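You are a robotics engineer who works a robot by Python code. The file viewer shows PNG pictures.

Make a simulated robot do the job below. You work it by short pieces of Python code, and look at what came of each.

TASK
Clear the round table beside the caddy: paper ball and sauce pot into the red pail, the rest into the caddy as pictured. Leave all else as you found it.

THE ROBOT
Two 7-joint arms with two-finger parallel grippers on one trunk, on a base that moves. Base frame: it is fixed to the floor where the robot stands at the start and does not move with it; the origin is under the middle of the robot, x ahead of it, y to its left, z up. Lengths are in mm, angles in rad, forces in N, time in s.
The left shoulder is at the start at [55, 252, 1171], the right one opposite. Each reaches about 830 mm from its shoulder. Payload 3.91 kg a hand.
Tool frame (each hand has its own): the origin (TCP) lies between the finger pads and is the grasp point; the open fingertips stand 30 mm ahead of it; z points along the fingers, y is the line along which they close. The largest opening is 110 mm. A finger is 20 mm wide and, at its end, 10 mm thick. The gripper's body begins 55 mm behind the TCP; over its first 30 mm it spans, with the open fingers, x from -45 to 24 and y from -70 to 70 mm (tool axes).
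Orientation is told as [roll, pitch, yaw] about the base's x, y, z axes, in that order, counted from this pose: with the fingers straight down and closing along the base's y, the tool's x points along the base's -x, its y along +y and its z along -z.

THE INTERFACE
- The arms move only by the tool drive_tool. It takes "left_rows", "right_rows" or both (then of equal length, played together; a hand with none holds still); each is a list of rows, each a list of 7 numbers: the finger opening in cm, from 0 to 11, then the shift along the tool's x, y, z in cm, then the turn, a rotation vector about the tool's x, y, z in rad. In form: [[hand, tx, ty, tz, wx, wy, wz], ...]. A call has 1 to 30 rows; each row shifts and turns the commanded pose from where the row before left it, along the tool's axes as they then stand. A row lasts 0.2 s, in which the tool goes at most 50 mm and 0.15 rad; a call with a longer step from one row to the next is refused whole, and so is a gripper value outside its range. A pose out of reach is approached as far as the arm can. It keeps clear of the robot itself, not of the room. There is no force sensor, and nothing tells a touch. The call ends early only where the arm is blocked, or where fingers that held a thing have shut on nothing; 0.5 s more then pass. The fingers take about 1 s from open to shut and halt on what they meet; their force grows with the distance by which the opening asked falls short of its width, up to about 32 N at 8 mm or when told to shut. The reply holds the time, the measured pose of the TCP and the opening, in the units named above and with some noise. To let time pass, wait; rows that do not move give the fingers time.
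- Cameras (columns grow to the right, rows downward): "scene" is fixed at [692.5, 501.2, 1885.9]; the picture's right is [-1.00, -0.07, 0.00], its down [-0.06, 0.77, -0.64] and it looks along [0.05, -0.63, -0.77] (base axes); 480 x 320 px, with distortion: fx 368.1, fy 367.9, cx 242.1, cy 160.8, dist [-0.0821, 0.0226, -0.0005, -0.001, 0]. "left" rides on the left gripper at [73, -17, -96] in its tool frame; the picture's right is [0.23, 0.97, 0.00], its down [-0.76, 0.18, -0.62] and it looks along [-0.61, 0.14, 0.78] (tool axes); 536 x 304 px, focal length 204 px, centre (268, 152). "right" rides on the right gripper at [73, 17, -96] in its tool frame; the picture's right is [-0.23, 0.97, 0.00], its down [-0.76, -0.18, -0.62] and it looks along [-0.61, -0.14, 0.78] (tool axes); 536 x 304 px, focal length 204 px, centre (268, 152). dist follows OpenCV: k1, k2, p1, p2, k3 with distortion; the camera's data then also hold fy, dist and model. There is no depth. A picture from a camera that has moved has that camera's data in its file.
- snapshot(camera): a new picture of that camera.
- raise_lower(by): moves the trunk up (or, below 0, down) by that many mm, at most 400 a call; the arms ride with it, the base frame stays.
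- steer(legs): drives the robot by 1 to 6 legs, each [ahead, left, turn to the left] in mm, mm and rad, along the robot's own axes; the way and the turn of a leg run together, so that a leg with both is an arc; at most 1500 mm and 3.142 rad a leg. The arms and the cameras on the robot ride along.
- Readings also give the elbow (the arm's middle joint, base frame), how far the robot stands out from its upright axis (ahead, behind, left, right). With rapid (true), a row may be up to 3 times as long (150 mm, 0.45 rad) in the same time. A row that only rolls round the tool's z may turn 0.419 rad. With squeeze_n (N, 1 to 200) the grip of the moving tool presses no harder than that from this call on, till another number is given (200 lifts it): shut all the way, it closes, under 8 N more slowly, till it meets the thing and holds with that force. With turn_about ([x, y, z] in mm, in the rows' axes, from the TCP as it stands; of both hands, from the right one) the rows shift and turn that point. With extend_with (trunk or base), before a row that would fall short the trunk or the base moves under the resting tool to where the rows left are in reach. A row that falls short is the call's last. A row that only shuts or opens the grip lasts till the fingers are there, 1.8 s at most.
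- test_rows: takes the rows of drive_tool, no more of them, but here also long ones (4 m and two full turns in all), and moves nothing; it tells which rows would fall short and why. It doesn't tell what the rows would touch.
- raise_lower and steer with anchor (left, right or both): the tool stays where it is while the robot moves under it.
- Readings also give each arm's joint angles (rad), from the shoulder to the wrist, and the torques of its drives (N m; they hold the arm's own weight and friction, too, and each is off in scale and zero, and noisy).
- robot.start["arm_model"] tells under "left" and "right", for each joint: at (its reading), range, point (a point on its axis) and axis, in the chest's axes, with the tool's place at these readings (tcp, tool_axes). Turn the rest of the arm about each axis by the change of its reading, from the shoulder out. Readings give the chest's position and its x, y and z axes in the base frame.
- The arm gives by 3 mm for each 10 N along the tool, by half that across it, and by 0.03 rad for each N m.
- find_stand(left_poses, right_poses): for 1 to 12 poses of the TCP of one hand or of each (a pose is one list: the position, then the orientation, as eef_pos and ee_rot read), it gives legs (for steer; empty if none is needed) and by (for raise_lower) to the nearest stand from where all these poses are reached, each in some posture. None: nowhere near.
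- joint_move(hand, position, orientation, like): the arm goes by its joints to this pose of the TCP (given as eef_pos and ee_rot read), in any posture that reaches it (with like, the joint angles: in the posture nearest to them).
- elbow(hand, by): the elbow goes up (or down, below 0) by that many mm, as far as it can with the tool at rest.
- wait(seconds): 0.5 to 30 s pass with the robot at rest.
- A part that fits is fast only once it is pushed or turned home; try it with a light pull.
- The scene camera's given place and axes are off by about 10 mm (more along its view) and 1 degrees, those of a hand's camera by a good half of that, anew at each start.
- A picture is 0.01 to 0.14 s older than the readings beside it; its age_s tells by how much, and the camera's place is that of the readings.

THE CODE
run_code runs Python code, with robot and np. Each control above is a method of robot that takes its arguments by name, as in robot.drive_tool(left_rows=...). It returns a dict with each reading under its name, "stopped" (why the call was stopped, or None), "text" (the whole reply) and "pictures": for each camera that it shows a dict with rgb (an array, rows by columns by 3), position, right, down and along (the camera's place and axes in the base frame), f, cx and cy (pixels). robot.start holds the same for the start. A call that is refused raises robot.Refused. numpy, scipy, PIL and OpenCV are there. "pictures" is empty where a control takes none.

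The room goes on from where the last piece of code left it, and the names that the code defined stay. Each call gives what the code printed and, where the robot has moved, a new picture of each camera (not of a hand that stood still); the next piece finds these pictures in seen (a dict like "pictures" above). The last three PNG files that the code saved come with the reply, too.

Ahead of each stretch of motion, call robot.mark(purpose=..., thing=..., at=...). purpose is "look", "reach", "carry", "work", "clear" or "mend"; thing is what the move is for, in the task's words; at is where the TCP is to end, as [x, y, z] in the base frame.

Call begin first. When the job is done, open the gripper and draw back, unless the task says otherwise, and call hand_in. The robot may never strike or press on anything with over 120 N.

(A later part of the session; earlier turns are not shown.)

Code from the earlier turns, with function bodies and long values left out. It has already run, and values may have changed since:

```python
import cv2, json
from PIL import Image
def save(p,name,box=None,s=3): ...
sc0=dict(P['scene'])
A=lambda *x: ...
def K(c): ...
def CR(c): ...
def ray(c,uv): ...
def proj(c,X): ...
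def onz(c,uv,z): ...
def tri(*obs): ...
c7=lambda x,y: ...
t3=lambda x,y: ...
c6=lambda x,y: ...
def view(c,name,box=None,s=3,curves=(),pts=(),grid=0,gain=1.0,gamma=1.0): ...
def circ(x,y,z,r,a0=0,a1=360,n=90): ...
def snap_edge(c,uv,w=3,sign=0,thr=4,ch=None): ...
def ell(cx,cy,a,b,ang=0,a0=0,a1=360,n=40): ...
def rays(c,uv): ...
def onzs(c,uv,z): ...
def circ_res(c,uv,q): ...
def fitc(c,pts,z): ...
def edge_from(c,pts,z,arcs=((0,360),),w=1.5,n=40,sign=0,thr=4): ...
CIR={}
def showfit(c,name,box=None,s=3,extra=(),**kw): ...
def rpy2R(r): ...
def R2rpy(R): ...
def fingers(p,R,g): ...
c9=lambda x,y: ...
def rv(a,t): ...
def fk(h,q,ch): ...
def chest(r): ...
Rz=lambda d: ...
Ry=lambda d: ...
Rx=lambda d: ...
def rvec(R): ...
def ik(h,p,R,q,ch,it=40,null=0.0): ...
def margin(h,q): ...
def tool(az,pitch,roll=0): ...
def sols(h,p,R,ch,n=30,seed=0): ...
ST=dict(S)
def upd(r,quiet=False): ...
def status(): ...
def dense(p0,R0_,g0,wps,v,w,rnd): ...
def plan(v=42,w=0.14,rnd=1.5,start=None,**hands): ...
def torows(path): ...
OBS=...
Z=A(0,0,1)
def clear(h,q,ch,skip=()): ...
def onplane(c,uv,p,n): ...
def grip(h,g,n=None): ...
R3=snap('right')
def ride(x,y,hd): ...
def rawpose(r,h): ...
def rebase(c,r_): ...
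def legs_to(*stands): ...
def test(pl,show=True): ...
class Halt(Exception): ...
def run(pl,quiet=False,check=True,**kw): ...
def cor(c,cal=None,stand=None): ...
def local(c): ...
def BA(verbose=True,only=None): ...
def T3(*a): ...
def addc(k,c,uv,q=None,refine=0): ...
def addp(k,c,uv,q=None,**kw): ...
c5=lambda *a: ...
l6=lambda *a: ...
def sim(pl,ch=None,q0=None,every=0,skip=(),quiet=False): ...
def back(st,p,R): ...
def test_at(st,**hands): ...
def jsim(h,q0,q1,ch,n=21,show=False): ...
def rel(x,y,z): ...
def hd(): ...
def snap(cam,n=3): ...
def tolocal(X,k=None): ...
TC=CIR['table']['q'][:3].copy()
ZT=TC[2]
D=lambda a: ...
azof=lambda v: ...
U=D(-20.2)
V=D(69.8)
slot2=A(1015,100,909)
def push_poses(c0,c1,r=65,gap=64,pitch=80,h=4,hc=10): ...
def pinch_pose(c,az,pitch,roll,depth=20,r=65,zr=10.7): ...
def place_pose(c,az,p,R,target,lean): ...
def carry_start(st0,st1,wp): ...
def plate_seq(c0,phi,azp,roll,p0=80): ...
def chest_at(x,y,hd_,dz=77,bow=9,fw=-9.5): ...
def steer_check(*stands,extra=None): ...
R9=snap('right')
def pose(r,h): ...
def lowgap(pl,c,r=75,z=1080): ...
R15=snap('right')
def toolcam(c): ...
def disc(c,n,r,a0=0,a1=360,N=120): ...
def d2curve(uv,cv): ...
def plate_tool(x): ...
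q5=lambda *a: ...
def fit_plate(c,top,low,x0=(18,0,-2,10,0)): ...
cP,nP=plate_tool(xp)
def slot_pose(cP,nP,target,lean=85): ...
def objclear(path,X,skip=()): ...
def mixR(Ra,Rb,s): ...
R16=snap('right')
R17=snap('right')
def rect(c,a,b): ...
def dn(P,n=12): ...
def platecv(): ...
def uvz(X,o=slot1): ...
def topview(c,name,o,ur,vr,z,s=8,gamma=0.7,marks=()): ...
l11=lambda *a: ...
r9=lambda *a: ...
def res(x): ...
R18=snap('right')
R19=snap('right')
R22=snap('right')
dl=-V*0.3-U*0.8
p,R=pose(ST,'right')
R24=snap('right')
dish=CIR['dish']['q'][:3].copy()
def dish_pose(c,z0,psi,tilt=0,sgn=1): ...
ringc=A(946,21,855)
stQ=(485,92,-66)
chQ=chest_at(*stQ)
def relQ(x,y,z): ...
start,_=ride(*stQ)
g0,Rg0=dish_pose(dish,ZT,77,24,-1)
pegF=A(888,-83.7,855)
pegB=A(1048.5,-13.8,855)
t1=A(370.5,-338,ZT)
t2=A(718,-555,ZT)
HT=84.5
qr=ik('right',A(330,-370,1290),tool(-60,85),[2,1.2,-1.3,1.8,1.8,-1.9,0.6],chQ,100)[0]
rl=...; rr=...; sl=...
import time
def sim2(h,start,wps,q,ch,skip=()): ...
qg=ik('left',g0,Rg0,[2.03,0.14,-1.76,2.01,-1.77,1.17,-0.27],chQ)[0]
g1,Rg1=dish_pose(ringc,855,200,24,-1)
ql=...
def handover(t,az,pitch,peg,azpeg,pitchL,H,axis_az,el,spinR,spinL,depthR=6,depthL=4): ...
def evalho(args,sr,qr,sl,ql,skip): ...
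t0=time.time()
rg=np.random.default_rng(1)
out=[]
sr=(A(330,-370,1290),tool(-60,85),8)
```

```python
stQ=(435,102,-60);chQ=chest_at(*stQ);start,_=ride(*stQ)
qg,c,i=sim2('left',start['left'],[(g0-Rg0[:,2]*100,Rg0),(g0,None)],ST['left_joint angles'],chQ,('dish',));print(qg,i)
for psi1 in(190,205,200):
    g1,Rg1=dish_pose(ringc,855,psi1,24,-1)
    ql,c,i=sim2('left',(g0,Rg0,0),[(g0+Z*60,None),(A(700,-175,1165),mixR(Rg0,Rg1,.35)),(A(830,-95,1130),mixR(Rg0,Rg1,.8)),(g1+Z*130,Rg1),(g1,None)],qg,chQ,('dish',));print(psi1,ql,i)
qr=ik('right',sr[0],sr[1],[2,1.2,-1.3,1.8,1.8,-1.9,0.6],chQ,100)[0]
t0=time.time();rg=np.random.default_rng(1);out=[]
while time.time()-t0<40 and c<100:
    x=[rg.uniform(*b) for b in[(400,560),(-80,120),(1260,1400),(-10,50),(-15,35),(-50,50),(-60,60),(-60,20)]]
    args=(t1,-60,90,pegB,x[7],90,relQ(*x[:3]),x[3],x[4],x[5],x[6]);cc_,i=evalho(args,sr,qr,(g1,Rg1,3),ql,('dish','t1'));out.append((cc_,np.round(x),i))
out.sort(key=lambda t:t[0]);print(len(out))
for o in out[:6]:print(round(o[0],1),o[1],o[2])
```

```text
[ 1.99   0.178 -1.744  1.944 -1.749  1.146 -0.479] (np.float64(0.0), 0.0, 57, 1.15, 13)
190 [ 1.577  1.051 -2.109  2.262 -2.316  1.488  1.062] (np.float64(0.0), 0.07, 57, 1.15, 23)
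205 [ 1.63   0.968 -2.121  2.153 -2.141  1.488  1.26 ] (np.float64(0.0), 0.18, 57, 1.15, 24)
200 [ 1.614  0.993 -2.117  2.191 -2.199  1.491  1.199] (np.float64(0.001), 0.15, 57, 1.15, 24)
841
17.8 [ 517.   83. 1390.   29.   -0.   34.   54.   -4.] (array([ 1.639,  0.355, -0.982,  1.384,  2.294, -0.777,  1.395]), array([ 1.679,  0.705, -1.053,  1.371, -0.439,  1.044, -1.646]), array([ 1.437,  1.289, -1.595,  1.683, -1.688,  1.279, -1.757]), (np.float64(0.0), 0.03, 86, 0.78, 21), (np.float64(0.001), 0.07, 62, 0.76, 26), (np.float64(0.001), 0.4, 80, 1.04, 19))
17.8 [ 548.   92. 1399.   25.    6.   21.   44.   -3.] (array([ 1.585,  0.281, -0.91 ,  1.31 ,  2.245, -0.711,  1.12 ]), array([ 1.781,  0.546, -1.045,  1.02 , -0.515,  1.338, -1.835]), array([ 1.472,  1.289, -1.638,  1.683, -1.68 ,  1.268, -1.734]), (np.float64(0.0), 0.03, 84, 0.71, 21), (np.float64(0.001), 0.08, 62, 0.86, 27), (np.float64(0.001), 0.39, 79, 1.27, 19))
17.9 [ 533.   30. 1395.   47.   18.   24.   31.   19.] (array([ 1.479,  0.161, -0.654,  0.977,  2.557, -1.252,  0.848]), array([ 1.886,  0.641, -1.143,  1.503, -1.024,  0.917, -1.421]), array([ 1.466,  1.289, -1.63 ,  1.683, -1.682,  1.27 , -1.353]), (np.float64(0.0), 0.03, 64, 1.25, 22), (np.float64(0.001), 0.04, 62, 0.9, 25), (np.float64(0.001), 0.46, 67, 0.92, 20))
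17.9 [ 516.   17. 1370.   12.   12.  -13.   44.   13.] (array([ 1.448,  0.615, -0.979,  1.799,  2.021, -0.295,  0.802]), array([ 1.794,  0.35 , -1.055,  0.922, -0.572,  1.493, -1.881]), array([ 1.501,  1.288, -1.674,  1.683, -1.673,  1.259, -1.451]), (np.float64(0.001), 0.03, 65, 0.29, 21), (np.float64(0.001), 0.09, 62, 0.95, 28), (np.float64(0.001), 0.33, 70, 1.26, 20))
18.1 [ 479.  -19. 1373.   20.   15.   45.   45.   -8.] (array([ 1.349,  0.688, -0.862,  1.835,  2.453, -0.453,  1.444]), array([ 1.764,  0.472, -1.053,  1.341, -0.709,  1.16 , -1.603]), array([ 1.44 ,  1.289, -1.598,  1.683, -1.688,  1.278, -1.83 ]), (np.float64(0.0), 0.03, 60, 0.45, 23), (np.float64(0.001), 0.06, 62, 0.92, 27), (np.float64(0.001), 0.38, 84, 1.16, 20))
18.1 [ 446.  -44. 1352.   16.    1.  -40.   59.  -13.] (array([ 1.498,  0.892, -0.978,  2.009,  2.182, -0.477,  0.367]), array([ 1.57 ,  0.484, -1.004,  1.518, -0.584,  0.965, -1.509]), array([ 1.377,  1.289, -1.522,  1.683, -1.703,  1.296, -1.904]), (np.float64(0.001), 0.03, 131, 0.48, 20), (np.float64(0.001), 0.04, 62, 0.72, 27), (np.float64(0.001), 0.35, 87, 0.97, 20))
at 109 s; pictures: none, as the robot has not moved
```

```python
p,R=pose(ST,'right');ridep=back(stQ,A(372,-325,1285),tool(-60,85));print(ridep[0])
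robot.mark(purpose='clear',thing='far plate',at=ridep[0].round().tolist())
grip('right',2.0)
pl=plan(right=[(p-R[:,2]*50,None,None,0.7),(A(940,40,1200),mixR(R,ridep[1],.4),4),(*ridep,8.2)]);sim(pl);run(pl,True)
L14=snap('left');view(L14,'a.png',(0,0,230,140),5,gamma=0.8)
robot.mark(purpose='reach',thing='ashtray',at=g0.round().tolist())
L=steer_check(stQ)
if not test_at(stQ,left=[(g0-Rg0[:,2]*100,Rg0),(g0,Rg0),(g0+Z*60,Rg0),(A(700,-175,1165),mixR(Rg0,Rg1,.35)),(A(830,-95,1130),mixR(Rg0,Rg1,.8)),(g1+Z*130,Rg1),(g1,Rg1)]): raise Halt
upd(robot.steer(legs=L),True)
pl=plan(left=[(g0-Rg0[:,2]*100,Rg0,4.4),(g0-Rg0[:,2]*42,None,None,0.7)]);sim(pl);run(pl)
L15=snap('left');R25=snap('right')
cv=[circ(dish[0],dish[1],1085,67.4),circ(dish[0],dish[1],1087.5,48),circ(dish[0],dish[1],1070,39.5)]
view(cor(L15),'b.png',curves=cv+fingers(g0,Rg0,44));view(cor(R25),'c.png',curves=cv)
```

```text
[ 803.255  -83.165 1285.   ]
right gap 20.2 pos [1005.9, 97.7, 995.0]
right rows 13 err 0.001 margin 0.12 q2min 0.44 clear (73, 'upper/bottle') q [ 2.24  1.01 -1.45  2.05  2.01 -1.88  1.12] elb [ 605. -299. 1355.]
right miss [-0.6 -0.5 -1. ] [ 0.2 -0.2  0. ] gap 82.2 read-fk [0.1 0.7 0.5]
[[12.4, -164.89, -0.87]] {'left': (209, 'body/bottle'), 'left tips': (216, 'table'), 'right': (108, 'upper/bottle'), 'right tips': (100, 'bottle'), 'axis-table': 274, 'axis-side': 376}
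every row is in reach
left rows 12 err 0.001 margin 0.23 q2min 0.22 clear (96, 'body/table') q [ 2.05  0.22 -1.68  1.99 -1.66  1.19 -0.51] elb [ 851.  -26. 1356.]
left miss [ 1.1 -1.1  1. ] [ 0.1 -0.  -0.1] gap 45.6 read-fk [-0.3 -0.4 -0. ]
t 118.1 base [434.3, 102.8, -1.036] chest [425.5, 109.9, 1256.0] trunk [-507.0, 8.0]
  left [562.2, -242.8, 1142.5] [-0.417, 0.0, -0.23] gap 45.6 elb [858.2, -36.0, 1301.6] q [1.87, 0.23, -1.51, 1.99, -1.76, 1.38, -0.54]
  right [370.9, -330.6, 1284.6] [0.005, -0.091, -1.037] gap 82.2 elb [83.3, -326.4, 1348.8] q [2.21, 1.02, -1.41, 2.05, 2.0, -1.9, 1.12]
at 118 s; pictures: scene, right, left, a.png, b.png, c.png
```

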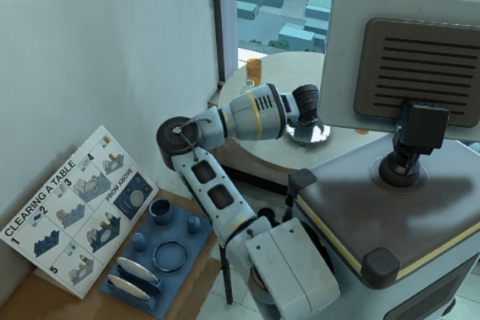

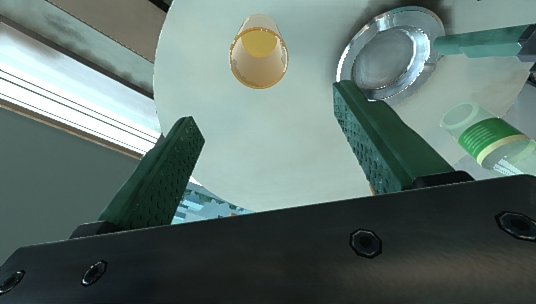

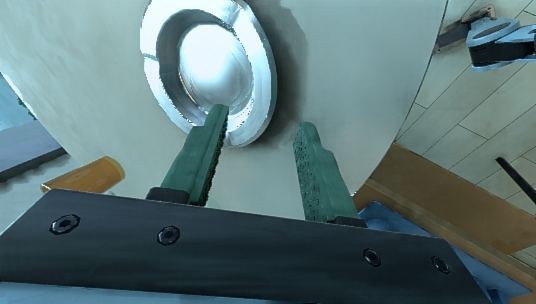

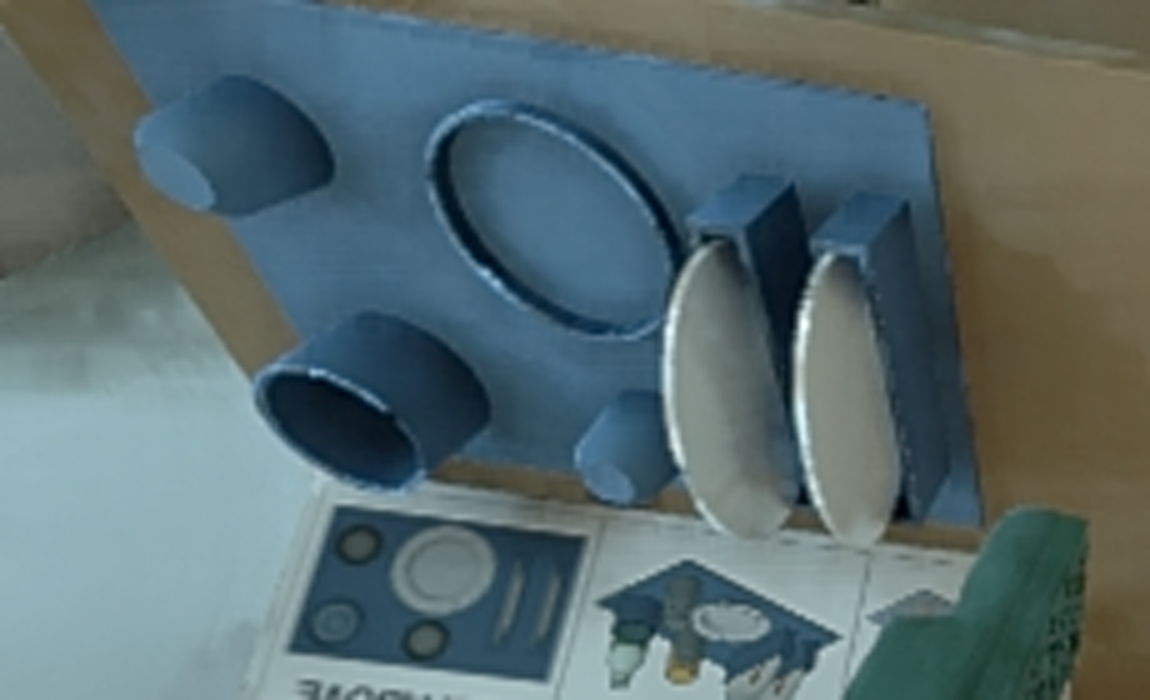

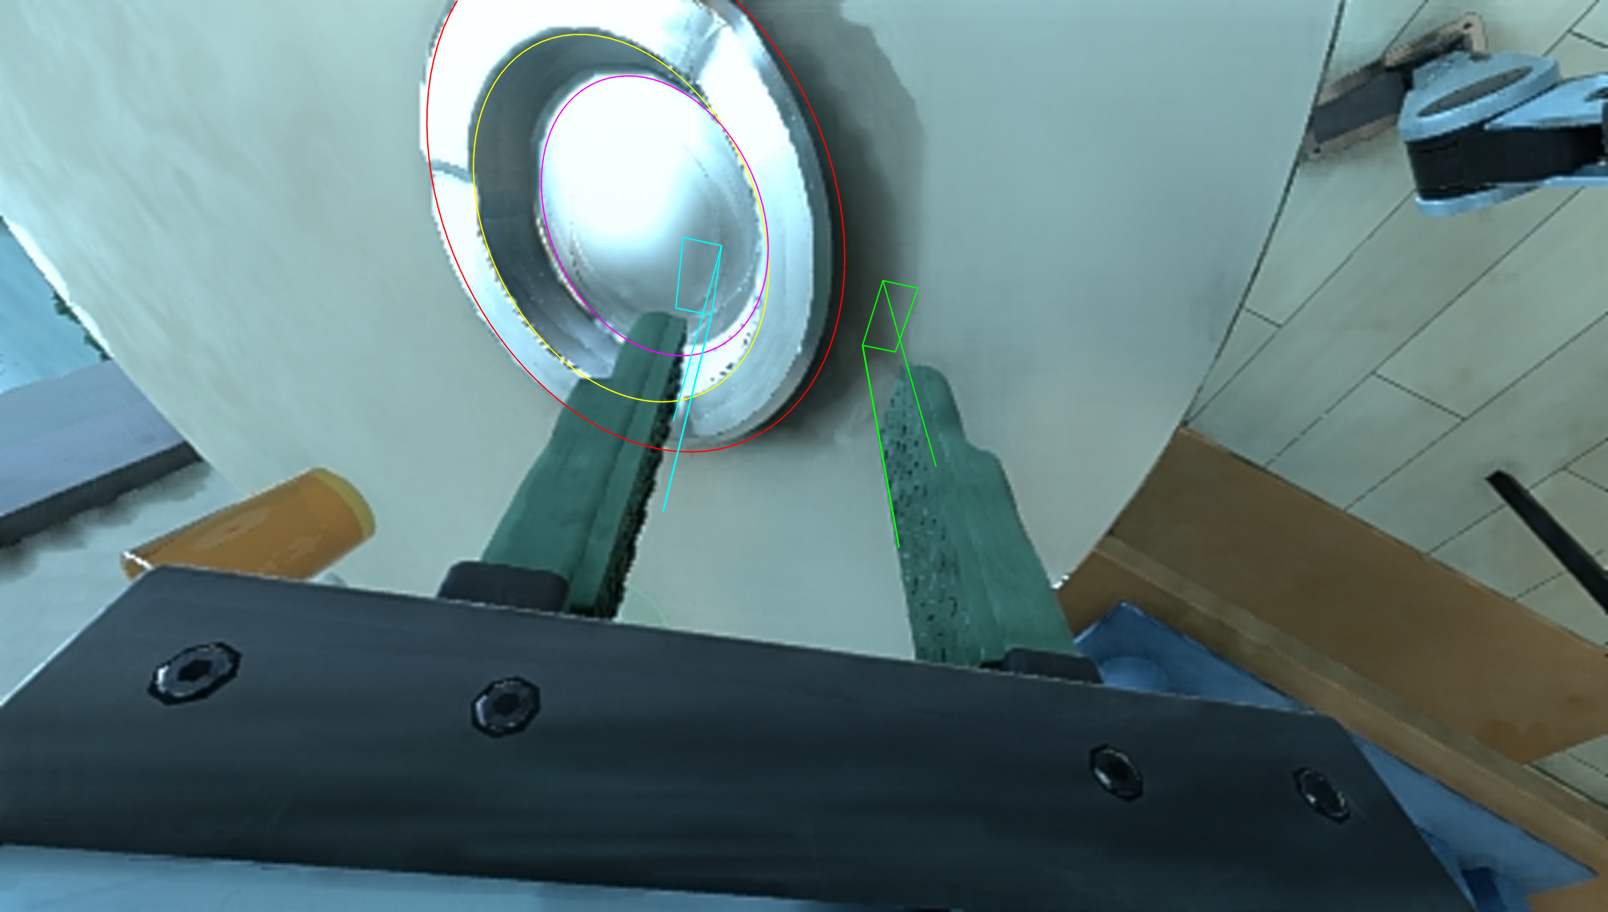

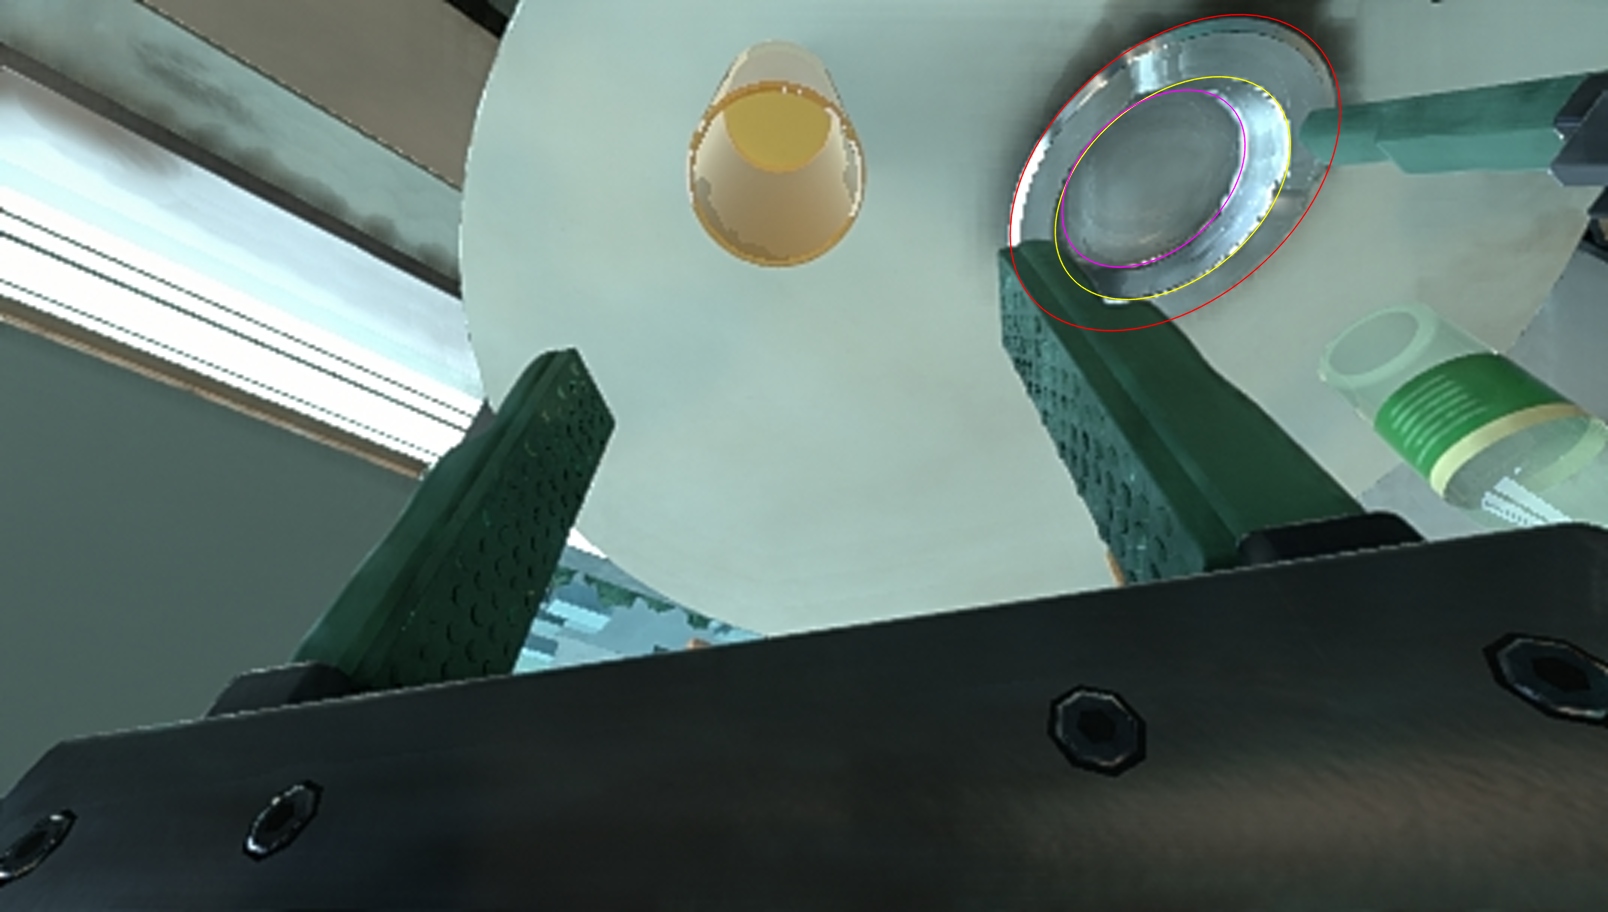

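```python
dish=A(542.6,-320.8,ZT)
g0=dish+Z*17.8+D(77)*57.1-Rg0[:,2]*21
run(plan(v=12,left=[(g0-Rg0[:,2]*18,Rg0,3.1),(g0,None,None,0.7)]),True)
L16=snap('left');R26=snap('right')
g=grip('left',0,200)
L17=snap('left');R27=snap('right')
cv=[circ(dish[0],dish[1],1085,67.4),circ(dish[0],dish[1],1087.5,48),circ(dish[0],dish[1],1070,39.5)]
view(cor(L16),'a.png',(60,0,400,230),3,curves=cv);view(cor(L17),'b.png',(60,0,400,230),3,curves=cv);view(cor(R27),'c.png',(320,0,536,130),6,curves=cv)
status()
```

```text
left miss [1.7 2.  2.7] [-0.2 -0.2  0.2] gap 30.3 read-fk [-0.   0.3 -0.2]
left gap 16.3 pos [558.6, -255.7, 1105.4]
t 120.1 base [434.3, 102.7, -1.036] chest [426.6, 111.4, 1256.2] trunk [-507.0, 8.0]
  left [558.6, -255.7, 1105.4] [-0.422, -0.005, -0.226] gap 16.3 elb [854.1, -41.8, 1280.5] q [1.81, 0.2, -1.57, 1.95, -1.85, 1.34, -0.53]
  right [369.8, -331.0, 1284.4] [0.005, -0.091, -1.037] gap 82.2 elb [78.8, -324.7, 1348.8] q [2.21, 1.02, -1.41, 2.05, 2.0, -1.9, 1.12]
at 120 s; pictures: scene, left, a.png, b.png, c.png
```

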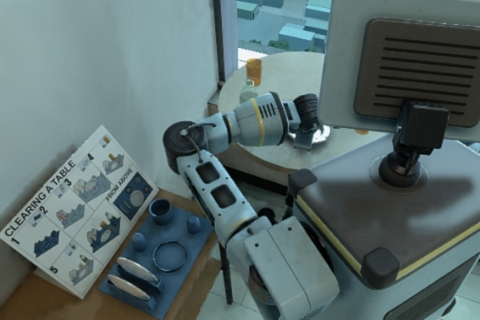

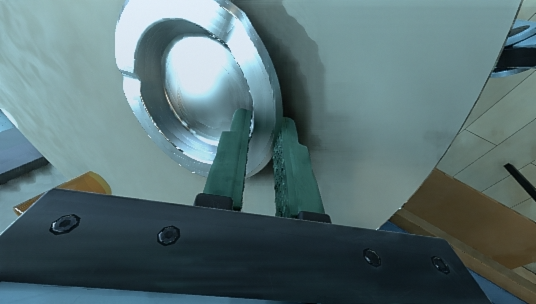

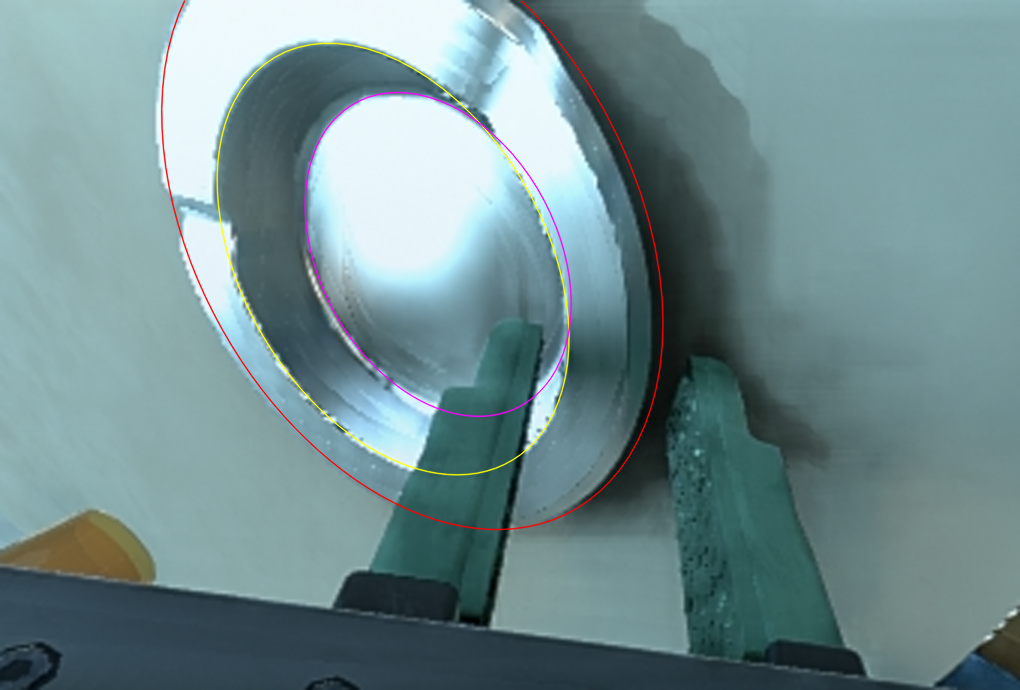

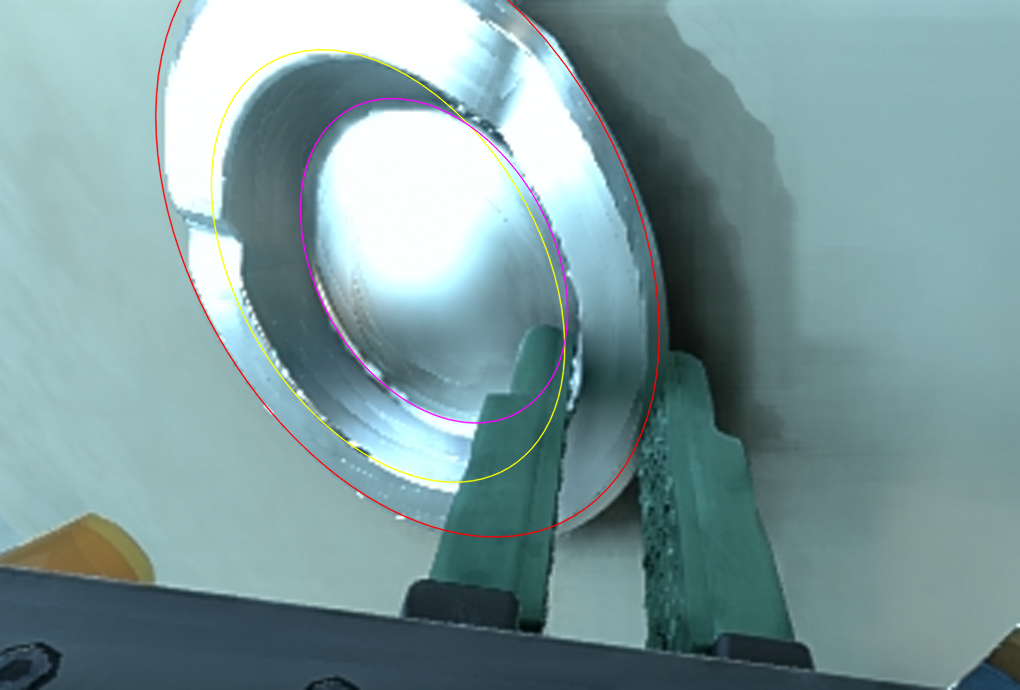

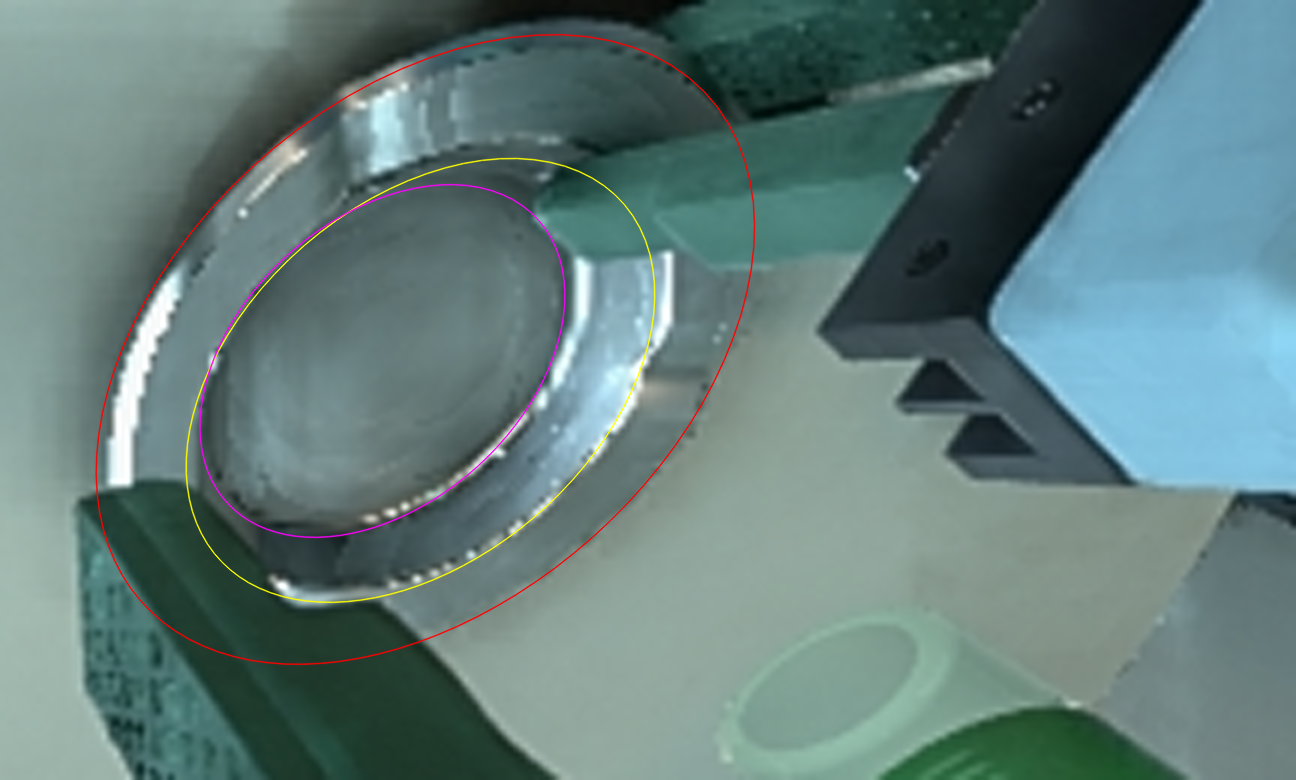

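```python
robot.mark(purpose='carry',thing='ashtray',at=g1.round().tolist())
p,R=pose(ST,'left');print(p-g0)
run(plan(v=12,left=[(p+Z*25,None)]),True)
L18=snap('left');R28=snap('right')
pg,Rg,_=L17['tool'];dc=dish+D(77)*3
ash=[(circ(dc[0],dc[1],z,r)-pg)@Rg for z,r in((1085,67.4),(1087.5,48),(1070,39.5))]
view(toolcam(L17),'a.png',(60,0,400,230),3,curves=ash);view(toolcam(L18),'b.png',(60,0,400,230),3,curves=ash)
p,R=pose(ST,'left');view(cor(R28),'c.png',(320,0,536,130),6,curves=[p+a@R.T for a in ash])
```

```text
[0.803 1.923 0.628]
left miss [-1.  -0.6 -0.8] [-0.1  0.3 -0.1] gap 14.1 read-fk [-0.7 -0.9 -0.2]
at 121 s; pictures: scene, left, a.png, b.png, c.png
```

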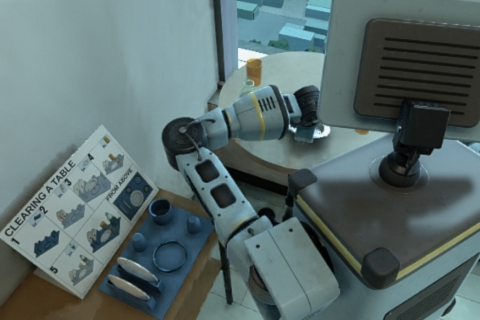

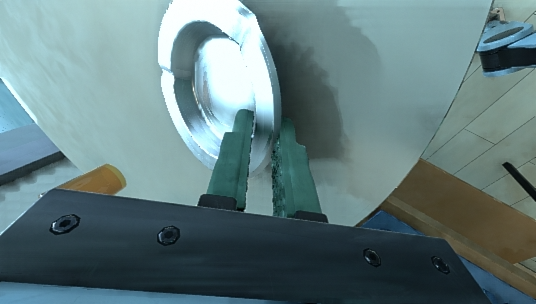

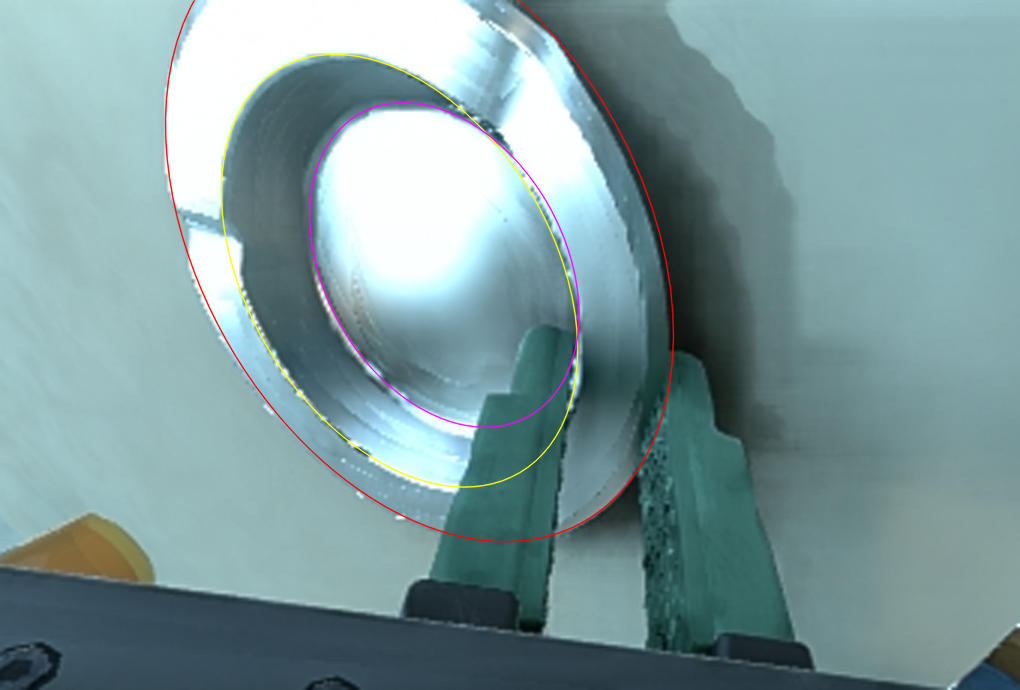

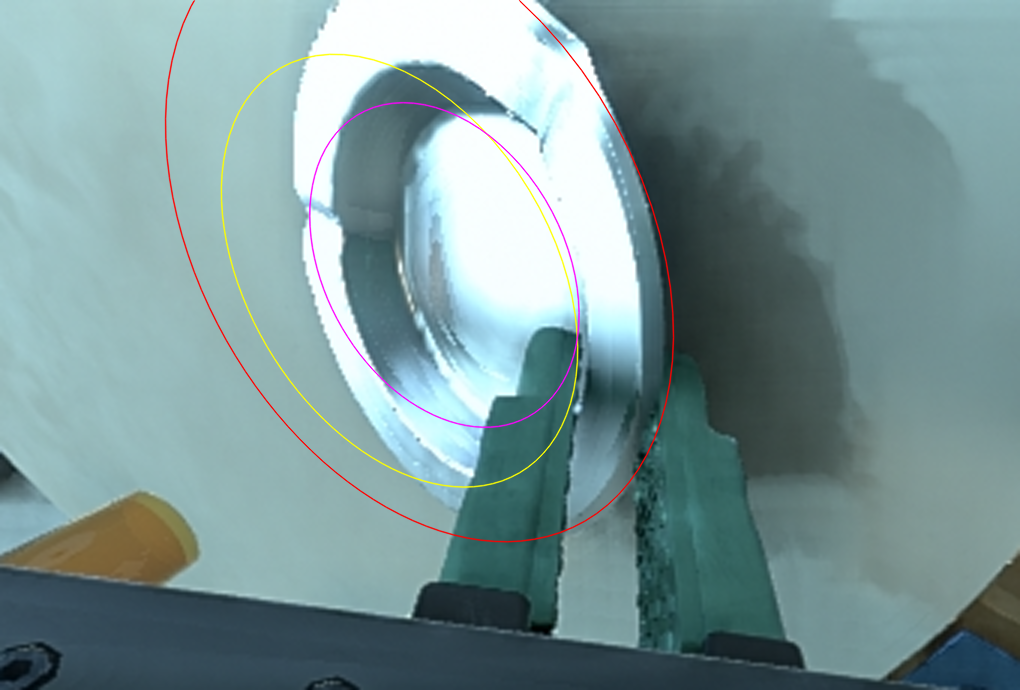

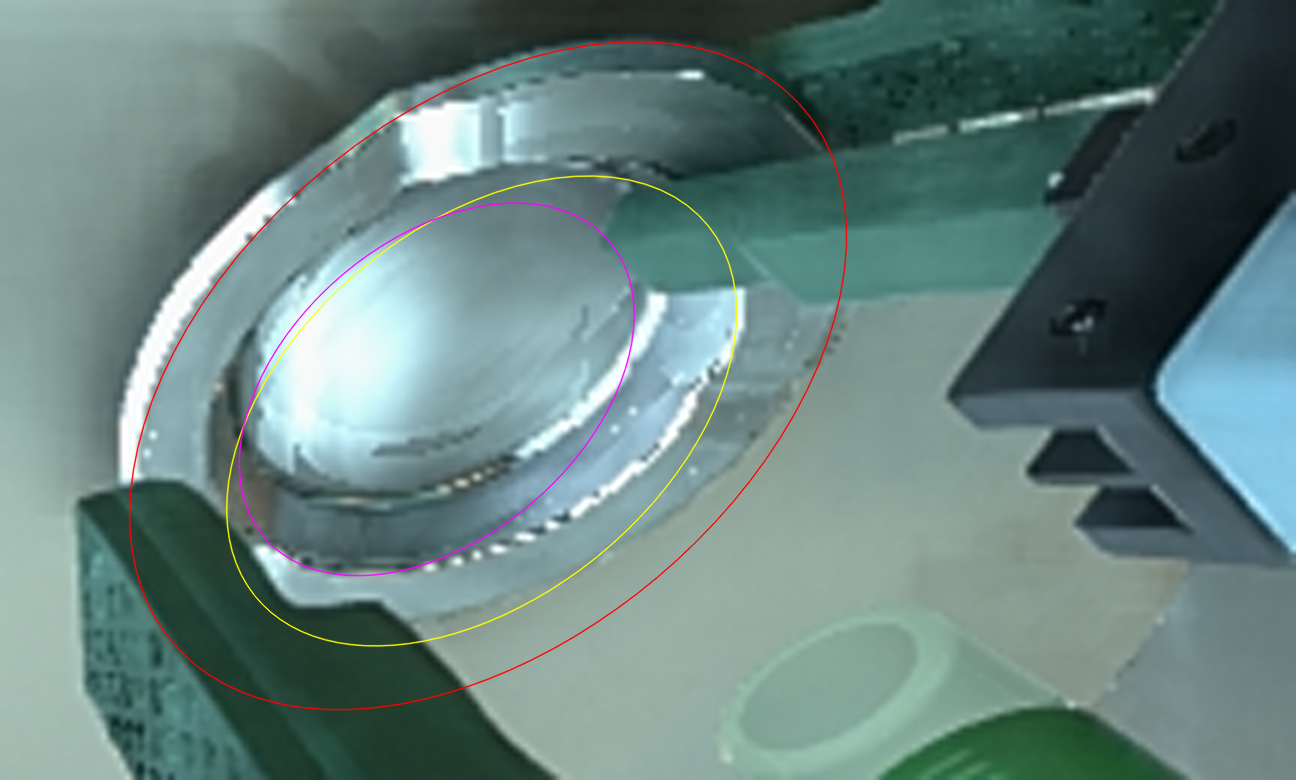

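```python
u=np.array([[29,60],[60,137],[140,208],[245,239],[320,218],[347,150],[320,68],[250,8]])/2
ui=np.array([[62,60],[90,130],[160,190],[240,211],[310,190]])/2
for z in(862,865,868):print(z,fitc(cor(R24),u,z),fitc(cor(R17),T3(22,80,50,170,150,258,290,297,385,265,406,190,370,95,280,20),z),fitc(cor(L14),np.array([[425,160],[490,99],[590,135],[670,235],[625,338],[520,305],[450,235]])/5,z))
print('inner floor',fitc(cor(R24),ui,855))
OBS['plates']=(1024,123,80,855,986);OBS['pegF']=(888,-84,23,855,908);OBS['pegB']=(1048,-14,23,855,908);OBS['holder']=(997,-123,36,855,909)
OBS.pop('dish',None)
def flat_pose(c,z0,psi,pitch=0,zc=17.3,rt=50.5):
    R=rv(D(psi+90),np.radians(90-pitch))@tool(psi-90,90)
    return A(c[0],c[1],z0+zc)+D(psi)*rt-R[:,2]*30,R
pnow,Rnow=pose(ST,'left');dnow=dish+D(77)*2.5;pdn=pnow-Z*23.5
for phi,psi,psi1 in[(70,40,140),(65,30,140),(70,45,145)]:
    de=TC+D(phi)*268;T=Rz(psi-77);pe=de+T@(pdn-dnow);Re=T@Rnow
    f0,Rf0=flat_pose(de,ZT,psi);f1,Rf1=flat_pose(ringc,855,psi1,3,21.5)
    print(phi,psi,de,f0,f1)
    r_=sim(plan(left=[(pdn,None),(pe,Re),(pe-Re[:,2]*30,None),(f0-Rf0[:,2]*40+Z*15,Rf0),(f0,None)]),skip=('table',))
    sim(plan(start={'left':(f0,Rf0,0)},left=[(f0+Z*40,None),(A(850,30,1110),mixR(Rf0,Rf1,.55)),(f1+Z*130,Rf1),(f1,None),(f1-Rf1[:,2]*45,None)]),None,r_,every=3 if phi==70 and psi==40 else 0)
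im=np.hstack([cv2.resize(c['rgb'][80:150,230:290],None,fx=6,fy=6,interpolation=cv2.INTER_CUBIC) for c in(R15,R16,R17,R18)]);Image.fromarray((255*(im/255)**.6).astype(np.uint8)).save('a.png')
```

```text
862 [948.379  19.051 862.     51.517] [947.708  17.931 862.     53.036] [945.594  18.828 862.     52.35 ]
865 [948.316  20.438 865.     50.772] [947.856  19.406 865.     52.482] [944.982  21.331 865.     52.028]
868 [948.254  21.824 868.     50.028] [948.003  20.881 868.     51.927] [944.37   23.834 868.     51.706]
inner floor [944.776  21.744 855.     44.94 ]
70 40 [ 628.006 -211.486 1067.865] [ 689.672 -159.742 1085.165] [884.365  72.718 878.07 ]
left rows 17 err 0.001 margin 0.03 q2min 0.19 clear (37, 'fore/plates') q [ 0.45  0.81 -0.58  2.14 -1.05  0.63 -2.72] elb [ 899.  259. 1029.]
    0 [ 690. -160. 1085.] [ 0.44  0.79 -0.55  2.14 -1.08  0.65 -2.7 ] [ 894.  259. 1024.] (38, 'fore/plates') 0.0
    3 [ 716. -128. 1123.] [ 0.3   0.93 -0.38  2.33 -1.18  0.5  -2.49] [ 906.  308. 1052.] (65, 'fore/plates') 0.0
    6 [ 783.  -49. 1116.] [-0.41  0.88  0.26  2.48 -1.24  0.39 -2.53] [ 834.  431. 1064.] (95, 'fore/plates') 0.046
    9 [ 847.   26. 1107.] [-0.64  0.45  0.62  2.48 -1.27  0.53 -2.61] [ 694.  469. 1031.] (48, 'body/plates') 0.109
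    12 [ 868.   52. 1058.] [-0.72  0.22  0.45  2.48 -1.62  0.19 -2.6 ] [ 608.  464. 1026.] (45, 'body/plates') 0.113
    15 [884.  72. 999.] [-0.57 -0.37  0.47  2.48 -2.05  0.31 -2.59] [ 464.  331. 1000.] (73, 'body/plates') 0.012
    18 [879.  77. 888.] [-0.68  0.11  0.12  2.12 -2.03 -0.36 -2.47] [ 572.  437. 1009.] (25, 'body/side') 0.0
left rows 20 err 0.121 margin 0.03 q2min -0.37 clear (19, 'body/side') q [-0.78  0.16  0.04  2.12 -2.11 -0.5  -2.38] elb [ 573.  463. 1035.]
65 30 [ 649.606 -220.433 1067.865] [ 719.321 -180.183 1085.165] [884.365  72.718 878.07 ]
left rows 18 err 0.001 margin 0.03 q2min 0.19 clear (17, 'fore/plates') q [ 0.51  0.62 -0.43  1.91 -1.03  1.05 -2.74] elb [ 874.  212. 1003.]
left rows 21 err 0.104 margin 0.03 q2min -0.37 clear (20, 'body/side') q [-0.78  0.16  0.04  2.12 -2.11 -0.51 -2.38] elb [ 574.  463. 1035.]
70 45 [ 628.006 -211.486 1067.865] [ 684.928 -154.564 1085.165] [880.092  67.149 878.07 ]
left rows 17 err 0.001 margin 0.03 q2min 0.19 clear (47, 'fore/plates') q [ 0.47  0.89 -0.68  2.22 -1.07  0.44 -2.7 ] elb [ 912.  272. 1048.]
left rows 20 err 0.152 margin 0.03 q2min -0.37 clear (26, 'body/side') q [-0.73 -0.09  0.12  2.12 -2.34 -0.39 -2.28] elb [ 508.  416. 1022.]
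at 121 s; pictures: a.png
```

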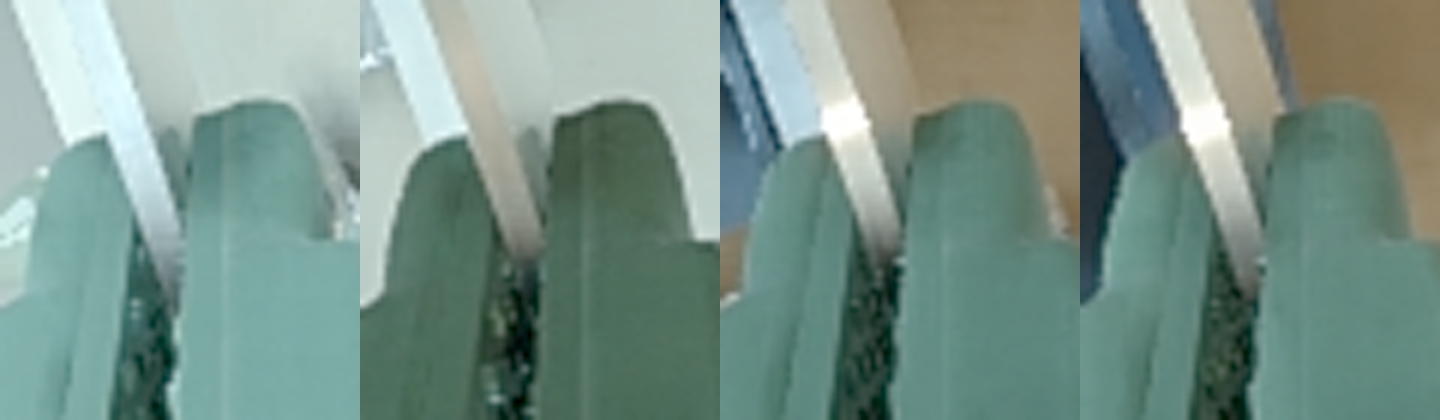

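```python
psi=42;de=TC+D(70)*268;T=Rz(psi-77);pdn=pnow-Z*22.5;pe=de+T@(pdn-dnow);Re=T@Rnow
robot.mark(purpose='mend',thing='ashtray',at=pdn.round().tolist())
run(plan(v=12,left=[(pdn,None)]),True)
L19=snap('left');view(toolcam(L19),'a.png',(60,0,400,230),3,curves=ash)
if ST['left_finger_gap']<12: raise Halt('grip changed')
robot.mark(purpose='work',thing='ashtray',at=pe.round().tolist())
run(plan(v=18,w=0.1,left=[(pe,Re)]))
L20=snap('left');view(toolcam(L20),'b.png',(60,0,400,230),3,curves=ash)
S4=snap('scene');view(cor(S4),'c.png',(220,80,360,190),7,curves=[circ(de[0],de[1],1085,67.4)])
```

```text
left miss [ 1.2 -0.4  1.9] [-0.5  0.1  0.2] gap 16.2 read-fk [-0.6 -0.8  0.1]
left miss [-1.  -0.1 -0.4] [0.1 0.5 0.4] gap 16.3 read-fk [-0.8 -0.4 -0.2]
t 124.7 base [434.3, 102.8, -1.036] chest [426.3, 111.9, 1256.7] trunk [-507.0, 8.0]
  left [673.7, -168.5, 1106.6] [-0.431, 0.006, -0.834] gap 16.3 elb [960.7, 94.1, 1258.1] q [1.74, 0.73, -1.5, 2.18, -1.55, 1.2, -1.47]
  right [369.8, -330.9, 1284.6] [0.005, -0.091, -1.037] gap 82.2 elb [81.3, -322.3, 1352.3] q [2.2, 1.02, -1.41, 2.05, 2.0, -1.89, 1.12]
at 125 s; pictures: scene, left, a.png, b.png, c.png
```

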